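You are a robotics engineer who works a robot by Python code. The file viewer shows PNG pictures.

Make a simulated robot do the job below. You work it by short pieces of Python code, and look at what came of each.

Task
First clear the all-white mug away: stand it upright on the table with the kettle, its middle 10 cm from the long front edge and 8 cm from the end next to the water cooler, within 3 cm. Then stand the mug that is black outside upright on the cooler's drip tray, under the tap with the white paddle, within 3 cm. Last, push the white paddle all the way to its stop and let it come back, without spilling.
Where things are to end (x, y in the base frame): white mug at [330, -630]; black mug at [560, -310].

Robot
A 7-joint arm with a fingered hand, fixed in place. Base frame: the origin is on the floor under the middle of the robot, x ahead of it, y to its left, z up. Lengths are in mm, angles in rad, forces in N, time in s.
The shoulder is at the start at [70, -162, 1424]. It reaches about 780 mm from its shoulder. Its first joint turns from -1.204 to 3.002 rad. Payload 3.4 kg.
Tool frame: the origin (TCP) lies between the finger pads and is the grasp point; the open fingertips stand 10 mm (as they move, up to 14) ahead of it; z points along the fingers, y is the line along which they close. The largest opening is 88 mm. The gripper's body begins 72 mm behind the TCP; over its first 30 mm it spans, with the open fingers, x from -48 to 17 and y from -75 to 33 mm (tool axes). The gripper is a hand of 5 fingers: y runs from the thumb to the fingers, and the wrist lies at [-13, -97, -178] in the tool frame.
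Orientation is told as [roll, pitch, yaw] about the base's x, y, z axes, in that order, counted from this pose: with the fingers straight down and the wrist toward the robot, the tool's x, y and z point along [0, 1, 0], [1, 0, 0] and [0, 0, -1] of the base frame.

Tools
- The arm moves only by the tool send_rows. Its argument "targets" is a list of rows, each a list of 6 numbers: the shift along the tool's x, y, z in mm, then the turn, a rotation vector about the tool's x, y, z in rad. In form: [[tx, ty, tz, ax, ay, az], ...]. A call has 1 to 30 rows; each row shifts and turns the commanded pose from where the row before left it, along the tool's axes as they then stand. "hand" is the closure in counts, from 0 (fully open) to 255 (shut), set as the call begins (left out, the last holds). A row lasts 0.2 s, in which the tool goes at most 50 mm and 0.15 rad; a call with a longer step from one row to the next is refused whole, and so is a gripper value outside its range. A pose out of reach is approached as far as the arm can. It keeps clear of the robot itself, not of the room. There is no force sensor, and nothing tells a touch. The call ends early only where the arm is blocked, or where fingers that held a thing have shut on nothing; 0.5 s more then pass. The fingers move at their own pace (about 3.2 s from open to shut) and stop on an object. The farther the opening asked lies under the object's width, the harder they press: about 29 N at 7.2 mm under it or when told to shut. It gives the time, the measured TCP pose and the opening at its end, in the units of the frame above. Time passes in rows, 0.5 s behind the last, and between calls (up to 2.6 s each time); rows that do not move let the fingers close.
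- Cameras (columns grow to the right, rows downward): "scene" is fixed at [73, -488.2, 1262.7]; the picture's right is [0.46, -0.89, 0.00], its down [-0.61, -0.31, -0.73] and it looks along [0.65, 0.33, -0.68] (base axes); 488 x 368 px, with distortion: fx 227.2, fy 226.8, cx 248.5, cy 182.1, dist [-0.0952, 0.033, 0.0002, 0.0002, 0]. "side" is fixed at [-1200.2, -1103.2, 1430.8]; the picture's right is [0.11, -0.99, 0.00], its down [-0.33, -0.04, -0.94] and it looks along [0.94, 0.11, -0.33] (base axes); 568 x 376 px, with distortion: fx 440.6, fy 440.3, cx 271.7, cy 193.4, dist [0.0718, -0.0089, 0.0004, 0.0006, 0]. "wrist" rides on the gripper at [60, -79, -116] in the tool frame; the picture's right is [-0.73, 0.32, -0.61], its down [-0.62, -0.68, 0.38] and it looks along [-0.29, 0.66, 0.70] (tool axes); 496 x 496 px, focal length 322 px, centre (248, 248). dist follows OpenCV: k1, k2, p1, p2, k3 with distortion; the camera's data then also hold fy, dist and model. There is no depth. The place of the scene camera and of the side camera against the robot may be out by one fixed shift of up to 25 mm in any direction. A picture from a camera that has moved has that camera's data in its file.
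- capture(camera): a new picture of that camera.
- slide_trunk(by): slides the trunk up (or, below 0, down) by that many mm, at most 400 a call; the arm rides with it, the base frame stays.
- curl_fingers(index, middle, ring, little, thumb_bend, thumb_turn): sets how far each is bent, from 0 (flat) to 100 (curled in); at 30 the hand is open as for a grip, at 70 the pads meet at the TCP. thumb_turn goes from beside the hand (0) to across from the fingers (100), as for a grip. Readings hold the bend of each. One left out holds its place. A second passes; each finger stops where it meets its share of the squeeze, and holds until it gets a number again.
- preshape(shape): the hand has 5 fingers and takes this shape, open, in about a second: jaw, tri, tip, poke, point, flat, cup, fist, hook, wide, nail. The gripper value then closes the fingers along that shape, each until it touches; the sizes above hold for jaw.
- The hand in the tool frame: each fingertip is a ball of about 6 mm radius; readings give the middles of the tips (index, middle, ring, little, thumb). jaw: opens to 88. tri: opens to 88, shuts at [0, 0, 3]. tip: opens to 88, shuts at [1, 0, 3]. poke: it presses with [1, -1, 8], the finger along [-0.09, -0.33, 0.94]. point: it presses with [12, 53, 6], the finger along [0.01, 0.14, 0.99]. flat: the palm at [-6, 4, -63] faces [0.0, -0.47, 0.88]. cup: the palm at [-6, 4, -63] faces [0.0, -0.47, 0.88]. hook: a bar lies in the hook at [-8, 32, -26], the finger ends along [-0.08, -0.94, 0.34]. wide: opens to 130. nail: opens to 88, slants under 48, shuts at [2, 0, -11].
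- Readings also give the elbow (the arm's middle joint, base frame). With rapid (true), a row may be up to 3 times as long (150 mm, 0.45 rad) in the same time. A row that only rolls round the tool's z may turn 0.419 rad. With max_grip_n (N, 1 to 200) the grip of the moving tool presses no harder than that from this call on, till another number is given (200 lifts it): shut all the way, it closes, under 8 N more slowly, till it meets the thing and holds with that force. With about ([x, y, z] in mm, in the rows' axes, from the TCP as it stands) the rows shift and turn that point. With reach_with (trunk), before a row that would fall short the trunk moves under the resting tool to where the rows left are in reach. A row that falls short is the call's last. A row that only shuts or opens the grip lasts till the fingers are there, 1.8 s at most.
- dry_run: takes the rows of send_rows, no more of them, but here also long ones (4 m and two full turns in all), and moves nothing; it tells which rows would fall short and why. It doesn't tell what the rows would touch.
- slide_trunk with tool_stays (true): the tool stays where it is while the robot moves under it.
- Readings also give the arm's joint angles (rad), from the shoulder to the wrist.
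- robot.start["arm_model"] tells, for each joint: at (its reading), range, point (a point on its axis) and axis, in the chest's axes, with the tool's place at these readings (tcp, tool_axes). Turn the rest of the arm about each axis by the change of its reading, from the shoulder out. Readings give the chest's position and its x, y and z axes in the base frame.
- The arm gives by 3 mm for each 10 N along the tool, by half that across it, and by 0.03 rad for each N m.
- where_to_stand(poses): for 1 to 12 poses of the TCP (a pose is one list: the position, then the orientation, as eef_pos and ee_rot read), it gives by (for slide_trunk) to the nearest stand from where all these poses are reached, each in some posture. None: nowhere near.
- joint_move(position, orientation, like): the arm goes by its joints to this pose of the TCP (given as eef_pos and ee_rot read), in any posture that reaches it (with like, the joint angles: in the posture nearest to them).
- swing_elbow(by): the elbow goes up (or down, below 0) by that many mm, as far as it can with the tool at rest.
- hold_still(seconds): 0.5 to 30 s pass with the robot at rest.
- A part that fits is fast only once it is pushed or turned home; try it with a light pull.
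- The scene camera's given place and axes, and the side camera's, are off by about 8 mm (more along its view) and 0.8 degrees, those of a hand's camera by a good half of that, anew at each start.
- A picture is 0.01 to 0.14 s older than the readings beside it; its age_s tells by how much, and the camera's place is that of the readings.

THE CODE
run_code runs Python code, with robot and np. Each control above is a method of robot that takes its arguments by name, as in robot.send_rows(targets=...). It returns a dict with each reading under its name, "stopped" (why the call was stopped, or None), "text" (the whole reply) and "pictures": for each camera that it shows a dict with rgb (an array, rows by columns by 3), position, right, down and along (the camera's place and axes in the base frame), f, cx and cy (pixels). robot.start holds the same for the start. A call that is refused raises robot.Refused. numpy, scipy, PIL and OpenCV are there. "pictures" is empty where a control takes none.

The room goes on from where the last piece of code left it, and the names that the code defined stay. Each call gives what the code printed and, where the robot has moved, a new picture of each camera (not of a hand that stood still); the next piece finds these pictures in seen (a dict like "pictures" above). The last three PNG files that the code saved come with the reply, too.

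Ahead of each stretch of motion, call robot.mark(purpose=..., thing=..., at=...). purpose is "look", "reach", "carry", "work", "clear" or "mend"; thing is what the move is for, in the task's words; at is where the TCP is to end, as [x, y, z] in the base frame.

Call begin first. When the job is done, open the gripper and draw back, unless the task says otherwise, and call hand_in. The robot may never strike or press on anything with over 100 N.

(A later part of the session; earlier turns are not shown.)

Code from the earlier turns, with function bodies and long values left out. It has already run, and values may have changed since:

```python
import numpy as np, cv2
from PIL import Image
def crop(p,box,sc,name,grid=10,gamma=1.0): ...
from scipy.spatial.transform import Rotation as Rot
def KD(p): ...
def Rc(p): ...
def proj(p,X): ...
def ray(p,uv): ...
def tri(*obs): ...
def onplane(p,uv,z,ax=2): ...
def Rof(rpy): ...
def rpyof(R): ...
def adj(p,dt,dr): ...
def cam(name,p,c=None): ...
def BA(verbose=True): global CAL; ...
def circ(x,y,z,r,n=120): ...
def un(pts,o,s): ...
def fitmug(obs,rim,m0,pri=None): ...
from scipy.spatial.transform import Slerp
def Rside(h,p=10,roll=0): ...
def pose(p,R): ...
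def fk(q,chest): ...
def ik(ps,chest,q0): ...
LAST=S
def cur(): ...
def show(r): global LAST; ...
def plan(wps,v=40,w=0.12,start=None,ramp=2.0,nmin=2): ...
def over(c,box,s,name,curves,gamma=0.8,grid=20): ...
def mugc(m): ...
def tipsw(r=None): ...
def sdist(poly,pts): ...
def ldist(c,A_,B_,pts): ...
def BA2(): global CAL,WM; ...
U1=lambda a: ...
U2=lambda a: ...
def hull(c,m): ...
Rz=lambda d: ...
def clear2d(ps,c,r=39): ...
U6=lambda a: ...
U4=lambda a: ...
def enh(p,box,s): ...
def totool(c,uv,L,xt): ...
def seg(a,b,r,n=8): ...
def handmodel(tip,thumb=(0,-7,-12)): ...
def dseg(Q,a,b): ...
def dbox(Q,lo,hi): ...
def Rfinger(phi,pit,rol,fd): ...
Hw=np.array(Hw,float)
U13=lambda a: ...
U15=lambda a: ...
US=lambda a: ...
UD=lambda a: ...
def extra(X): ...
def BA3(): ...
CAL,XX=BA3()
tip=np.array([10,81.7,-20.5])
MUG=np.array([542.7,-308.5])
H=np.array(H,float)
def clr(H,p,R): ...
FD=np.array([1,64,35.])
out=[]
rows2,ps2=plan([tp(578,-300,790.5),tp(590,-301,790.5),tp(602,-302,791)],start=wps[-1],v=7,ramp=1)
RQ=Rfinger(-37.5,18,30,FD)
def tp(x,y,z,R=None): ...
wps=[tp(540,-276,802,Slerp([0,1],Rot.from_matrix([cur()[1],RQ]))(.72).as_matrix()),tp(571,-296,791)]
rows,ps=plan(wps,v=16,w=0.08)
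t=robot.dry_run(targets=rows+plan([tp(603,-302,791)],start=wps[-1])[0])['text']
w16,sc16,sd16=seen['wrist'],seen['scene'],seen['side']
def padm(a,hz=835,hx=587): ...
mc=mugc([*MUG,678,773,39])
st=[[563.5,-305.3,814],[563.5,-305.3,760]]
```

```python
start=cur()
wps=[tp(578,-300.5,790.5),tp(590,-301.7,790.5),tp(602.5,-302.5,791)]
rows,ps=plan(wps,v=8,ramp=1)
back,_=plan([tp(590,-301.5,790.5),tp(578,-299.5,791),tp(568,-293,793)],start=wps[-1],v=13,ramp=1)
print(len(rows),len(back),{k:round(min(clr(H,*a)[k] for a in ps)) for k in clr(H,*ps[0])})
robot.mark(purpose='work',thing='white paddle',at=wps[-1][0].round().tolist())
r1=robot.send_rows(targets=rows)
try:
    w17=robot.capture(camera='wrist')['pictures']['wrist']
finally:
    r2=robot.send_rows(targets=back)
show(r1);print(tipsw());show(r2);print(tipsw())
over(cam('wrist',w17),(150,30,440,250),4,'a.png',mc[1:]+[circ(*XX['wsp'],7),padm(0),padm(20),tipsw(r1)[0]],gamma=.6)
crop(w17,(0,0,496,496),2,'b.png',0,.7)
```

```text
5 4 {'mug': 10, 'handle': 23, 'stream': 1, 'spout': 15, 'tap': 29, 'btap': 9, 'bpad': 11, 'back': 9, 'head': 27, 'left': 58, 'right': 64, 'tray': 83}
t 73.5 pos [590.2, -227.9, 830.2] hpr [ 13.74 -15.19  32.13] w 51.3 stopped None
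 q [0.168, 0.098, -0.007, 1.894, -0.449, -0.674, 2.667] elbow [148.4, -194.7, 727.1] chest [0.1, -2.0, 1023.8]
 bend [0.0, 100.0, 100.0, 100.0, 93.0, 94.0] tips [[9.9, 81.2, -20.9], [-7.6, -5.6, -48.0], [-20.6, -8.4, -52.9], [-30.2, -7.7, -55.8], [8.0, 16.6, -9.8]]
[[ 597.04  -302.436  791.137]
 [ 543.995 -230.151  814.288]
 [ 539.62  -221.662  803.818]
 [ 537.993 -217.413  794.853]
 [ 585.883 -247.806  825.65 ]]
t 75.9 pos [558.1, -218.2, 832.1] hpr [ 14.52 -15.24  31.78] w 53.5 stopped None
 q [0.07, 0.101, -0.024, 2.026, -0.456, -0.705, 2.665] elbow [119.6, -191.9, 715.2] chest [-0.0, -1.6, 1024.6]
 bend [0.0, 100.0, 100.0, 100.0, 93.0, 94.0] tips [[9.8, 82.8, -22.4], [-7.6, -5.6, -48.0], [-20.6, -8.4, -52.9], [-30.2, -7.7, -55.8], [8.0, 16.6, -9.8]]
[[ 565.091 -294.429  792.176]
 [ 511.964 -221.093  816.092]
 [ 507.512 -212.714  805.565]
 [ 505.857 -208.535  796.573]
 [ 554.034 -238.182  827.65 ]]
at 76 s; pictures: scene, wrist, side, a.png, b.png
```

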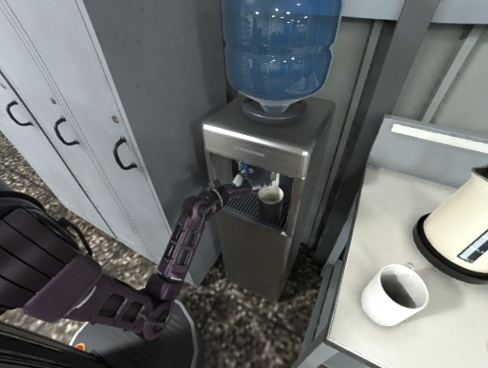

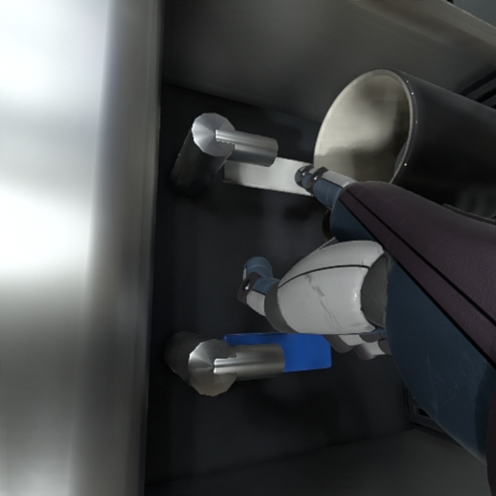

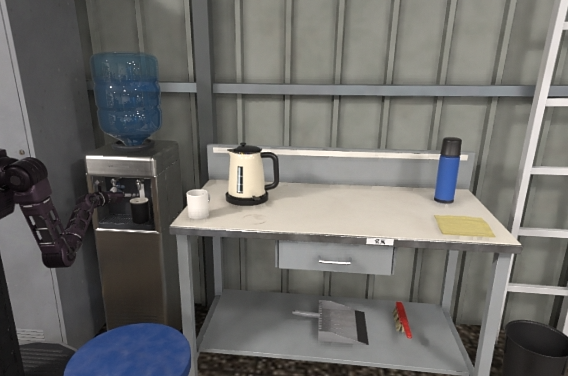

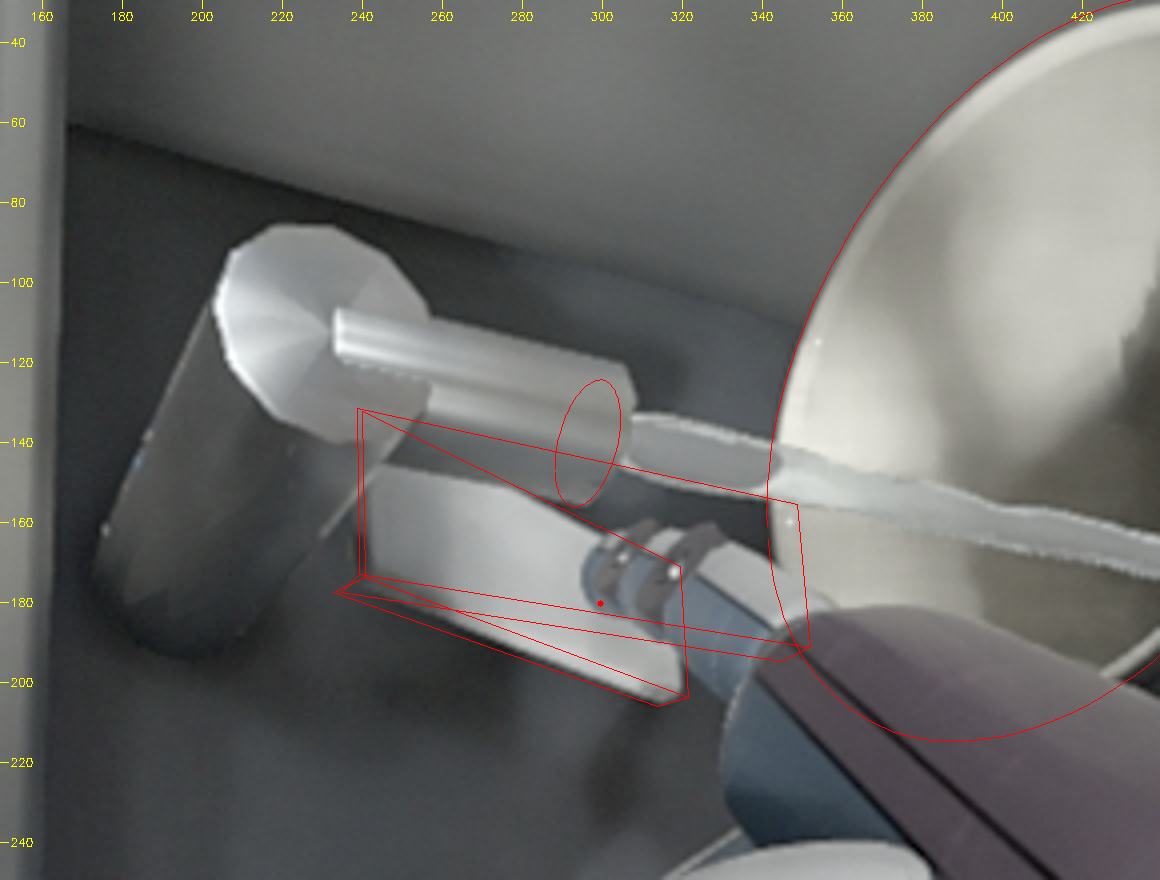

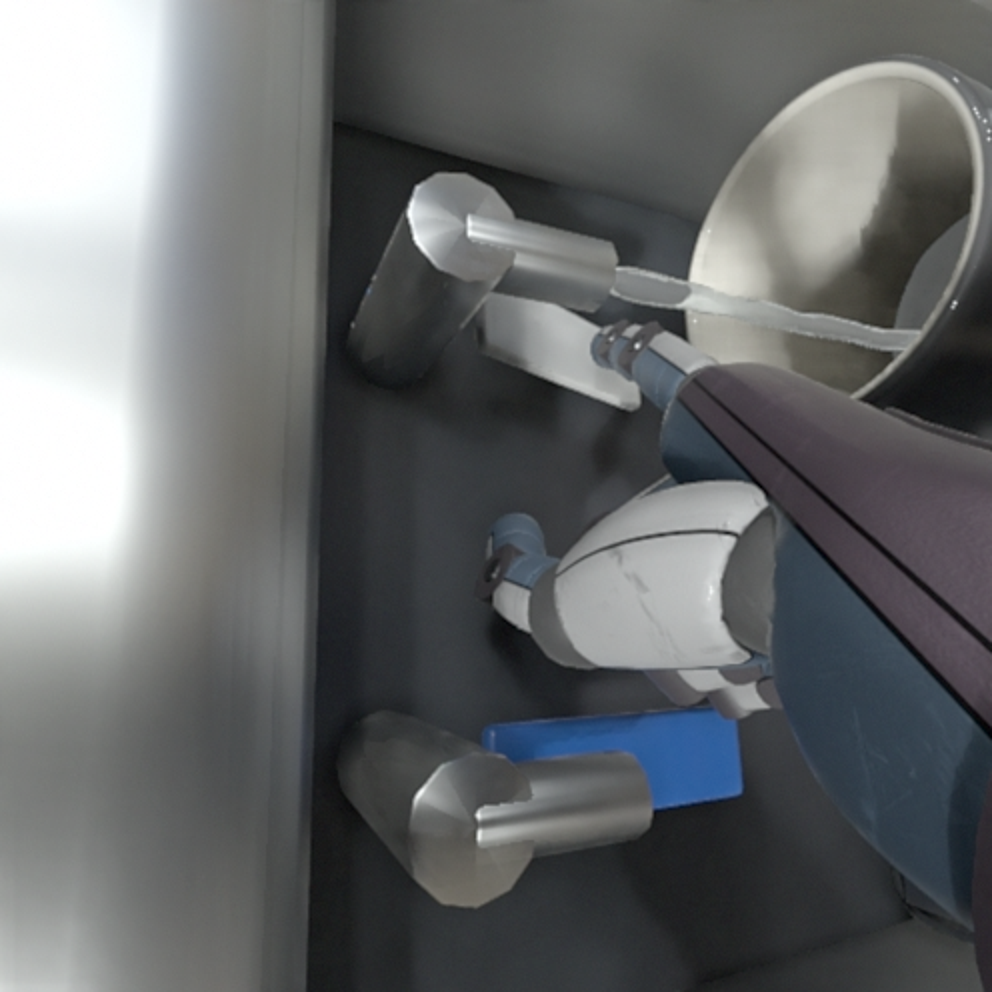

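```python
wps=[tp(540,-276,803),tp(490,-255,815)]
rows,ps=plan(wps,v=26,ramp=1.5)
end=tp(410,-250,812)
rows2,ps2=plan([end],start=wps[-1],v=16,ramp=1.5)
print({k:round(min(clr(H,*a)[k] for a in ps)) for k in clr(H,*ps[0])},{k:round(min(clr(Hw,*a)[k] for a in ps2)) for k in clr(H,*ps[0])})
t=robot.dry_run(targets=rows+rows2)['text'];print(t)
if not t.startswith('every'):
    end=tp(425,-255,780);rows2,ps2=plan([tp(455,-252,805),end],start=wps[-1],v=16,ramp=1.5);t=robot.dry_run(targets=rows+rows2)['text'];print(t)
if t.startswith('every'):
    robot.mark(purpose='clear',thing='white paddle',at=end[0].round().tolist())
    show(robot.send_rows(targets=rows));show(robot.send_rows(targets=rows2,hand=0))
```

```text
{'mug': 13, 'handle': 26, 'stream': 3, 'spout': 14, 'tap': 31, 'btap': 14, 'bpad': 35, 'back': 45, 'head': 21, 'left': 44, 'right': 74, 'tray': 85} {'mug': 71, 'handle': 105, 'stream': 95, 'spout': 89, 'tap': 80, 'btap': 49, 'bpad': 76, 'back': 109, 'head': 39, 'left': 40, 'right': 138, 'tray': 106}
would fall short: row 11 (row 11: joint 4 at its end (1 is at the shoulder); short by 9.0 mm and 0.0 rad; the last pose is in reach with the trunk moved by 50.0 mm; with reach_with the robot looks for a place from which the rows are in reach)
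fingertips at the last pose, as now bent (base frame): [[409.0, -252.0, 810.0], [356.0, -178.0, 834.0], [351.0, -170.0, 823.0], [349.0, -166.0, 815.0], [397.0, -195.0, 846.0]]
every row is in reach
fingertips at the last pose, as now bent (base frame): [[424.0, -257.0, 778.0], [371.0, -183.0, 802.0], [366.0, -175.0, 791.0], [364.0, -171.0, 783.0], [413.0, -200.0, 814.0]]
t 77.4 pos [480.9, -178.5, 853.9] hpr [ 15.09 -15.15  31.76] w 51.9 stopped None
 q [-0.134, 0.024, -0.103, 2.342, -0.531, -0.819, 2.604] elbow [58.2, -167.5, 714.5] chest [-0.3, -1.5, 1024.3]
 bend [0.0, 100.0, 100.0, 100.0, 93.0, 94.0] tips [[10.2, 82.9, -21.2], [-7.6, -5.6, -48.0], [-20.6, -8.4, -52.9], [-30.2, -7.7, -55.8], [8.0, 16.6, -9.8]]
t 80.4 pos [417.1, -181.1, 817.8] hpr [ 15.11 -15.29  31.79] w 129.9 stopped None
 q [-0.415, 0.075, -0.136, 2.409, -0.735, -0.667, 2.848] elbow [-24.4, -184.5, 730.7] chest [-0.8, -0.8, 1024.1]
 bend [13.0, 15.0, 12.0, 0.0, 0.0, 100.0] tips [[5.7, 70.1, -12.3], [-9.5, 70.8, -11.0], [-23.7, 71.0, -13.6], [-37.6, 65.3, -32.4], [0.2, -71.4, -13.5]]
at 80 s; pictures: scene, wrist, side
```

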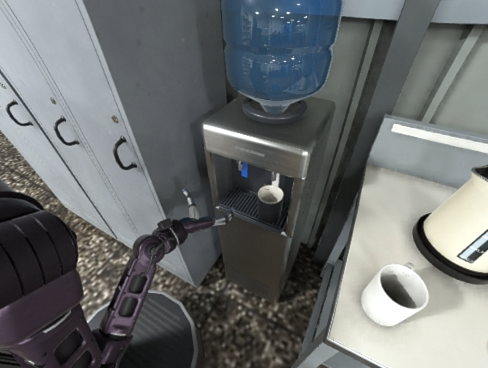

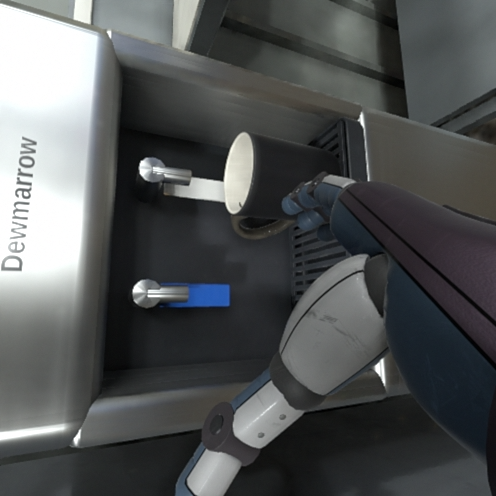

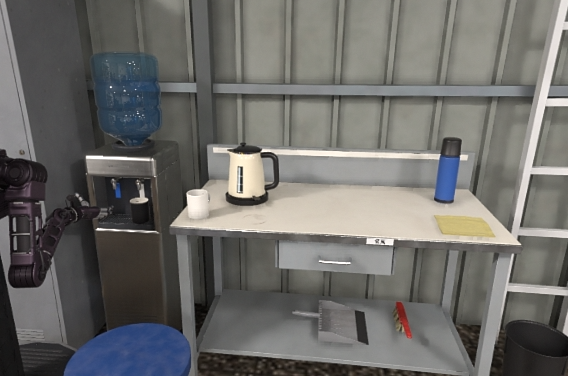

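```python
over(cam('wrist',seen['wrist']),(120,100,380,320),5,'a.png',mugc([*MUG,678,773,39])+[padm(0)],gamma=.6)
over(cam('scene',seen['scene']),(200,150,488,368),4,'b.png',mugc([*MUG,678,773,39])+mugc([330,-630,800,895,39]),gamma=.7)
UB=lambda a:un(a,(310,230),6)
WF=fitmug([('sc',UB([(500,201),(600,226),(680,305),(712,400),(680,468),(560,545),(440,580),(304,420),(345,332),(420,245)]))],[('sc',UB([(430,335),(520,432),(620,472)]))],[330,-630,800,895,38.6],lambda m:[(m[2]-800)*3,(m[3]-895)*3,(m[4]-38.7)*2])
print('from front edge',WF[0]-XX['tfl'][0],'from end',XX['tfl'][1]-WF[1],'black off',np.linalg.norm(MUG-[560,-310]))
Image.fromarray(np.hstack([crop(seen['wrist'],(150,140,260,230),6,None,0),enh(seen['wrist'],(150,140,260,230),6)])).save('c.png')
```

```text
[ 334.8 -634.3  800.   895.1   39.4] [-0.6 -1.4 -0.6 -0.   0.1 -0.2 -1.2 -0.6  0.1 -0.2 -0.7 -0.  -0.5 -0.1
  0.2  1.4]
from front edge 102.34473339450642 from end 81.59787231289988 black off 17.36490714055213
at 80 s; pictures: a.png, b.png, c.png
```

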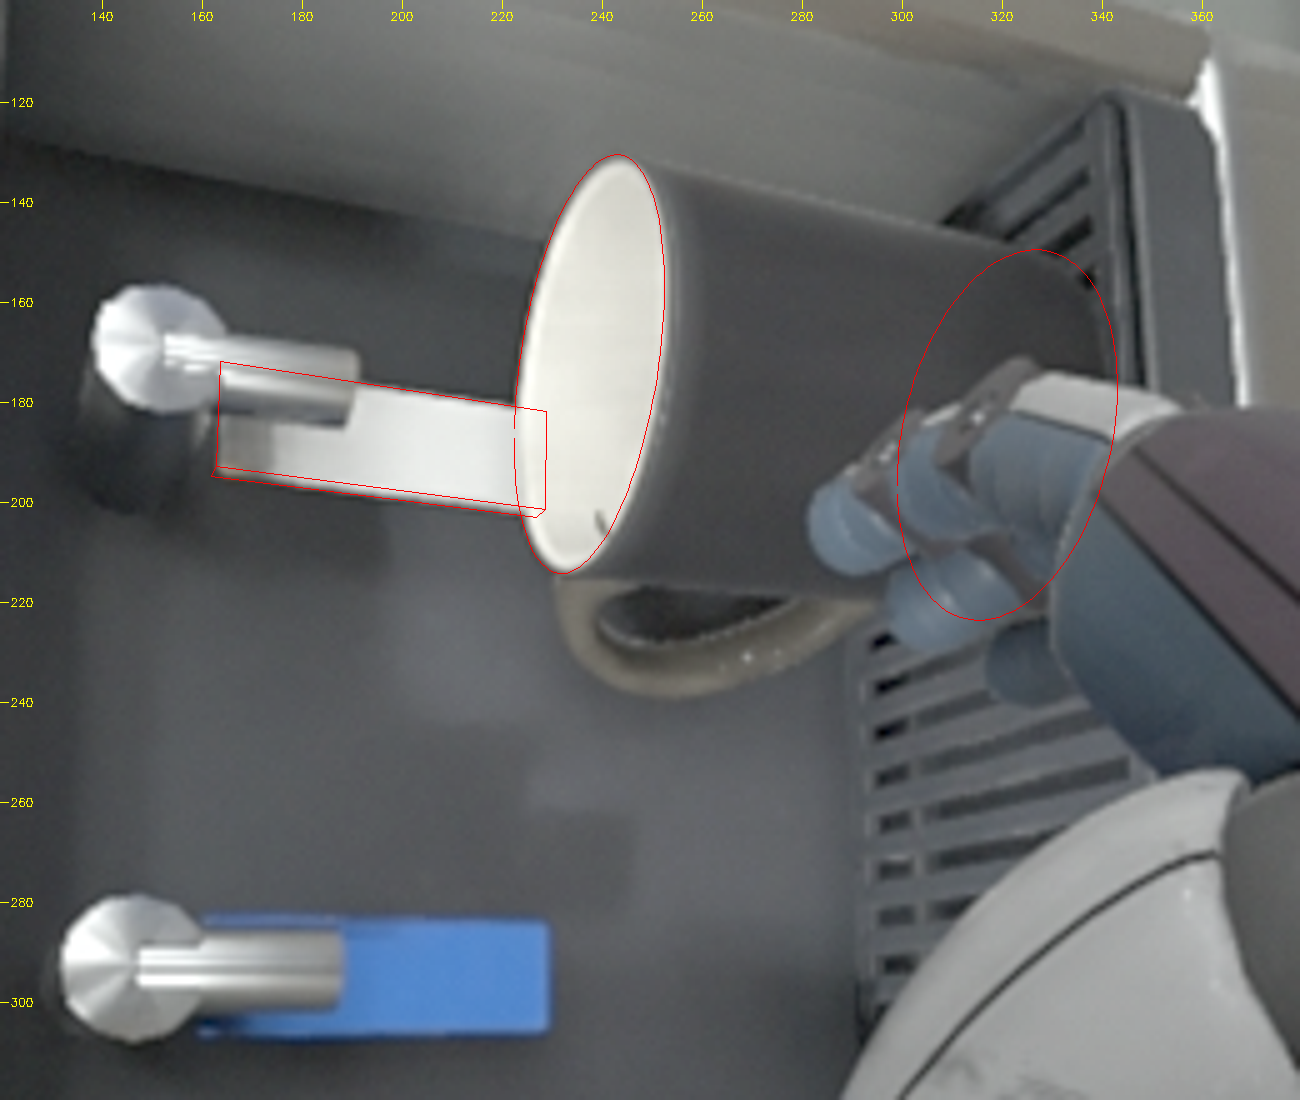

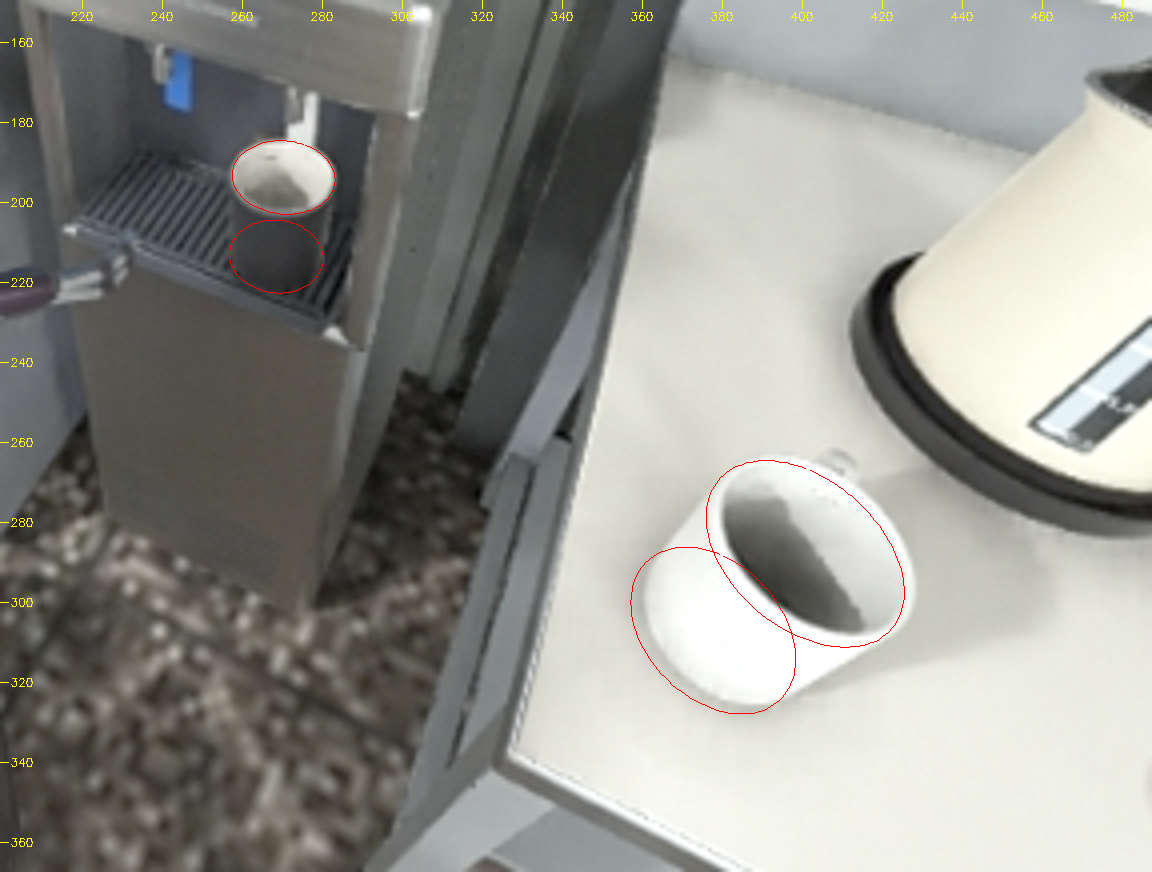

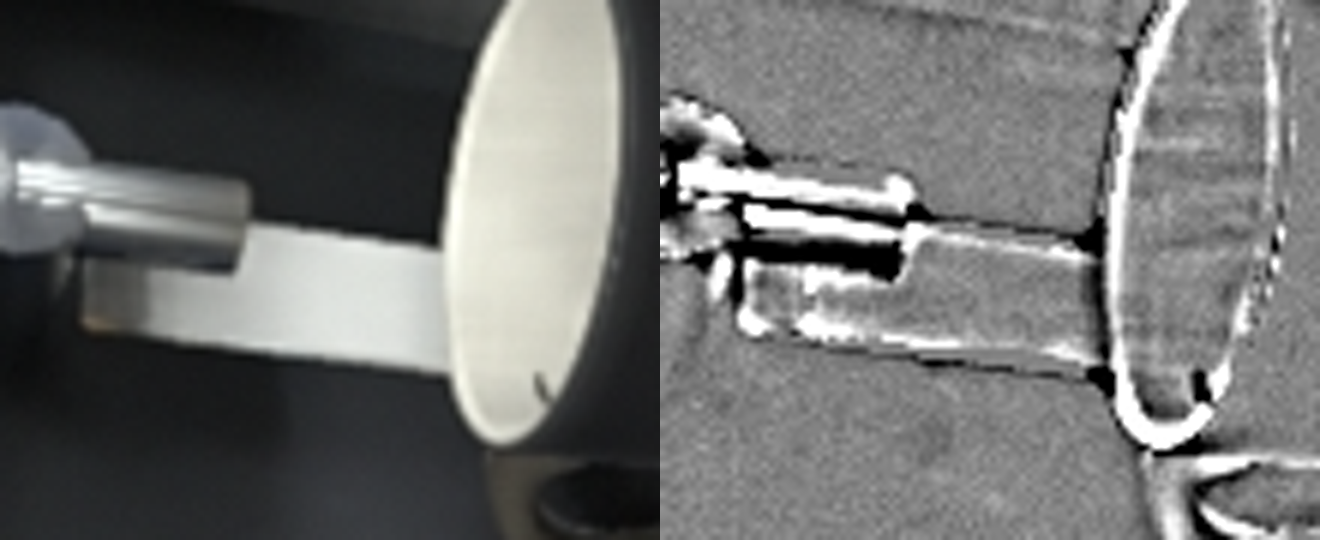

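Request:
hand_in()

```text
Handed in.
```

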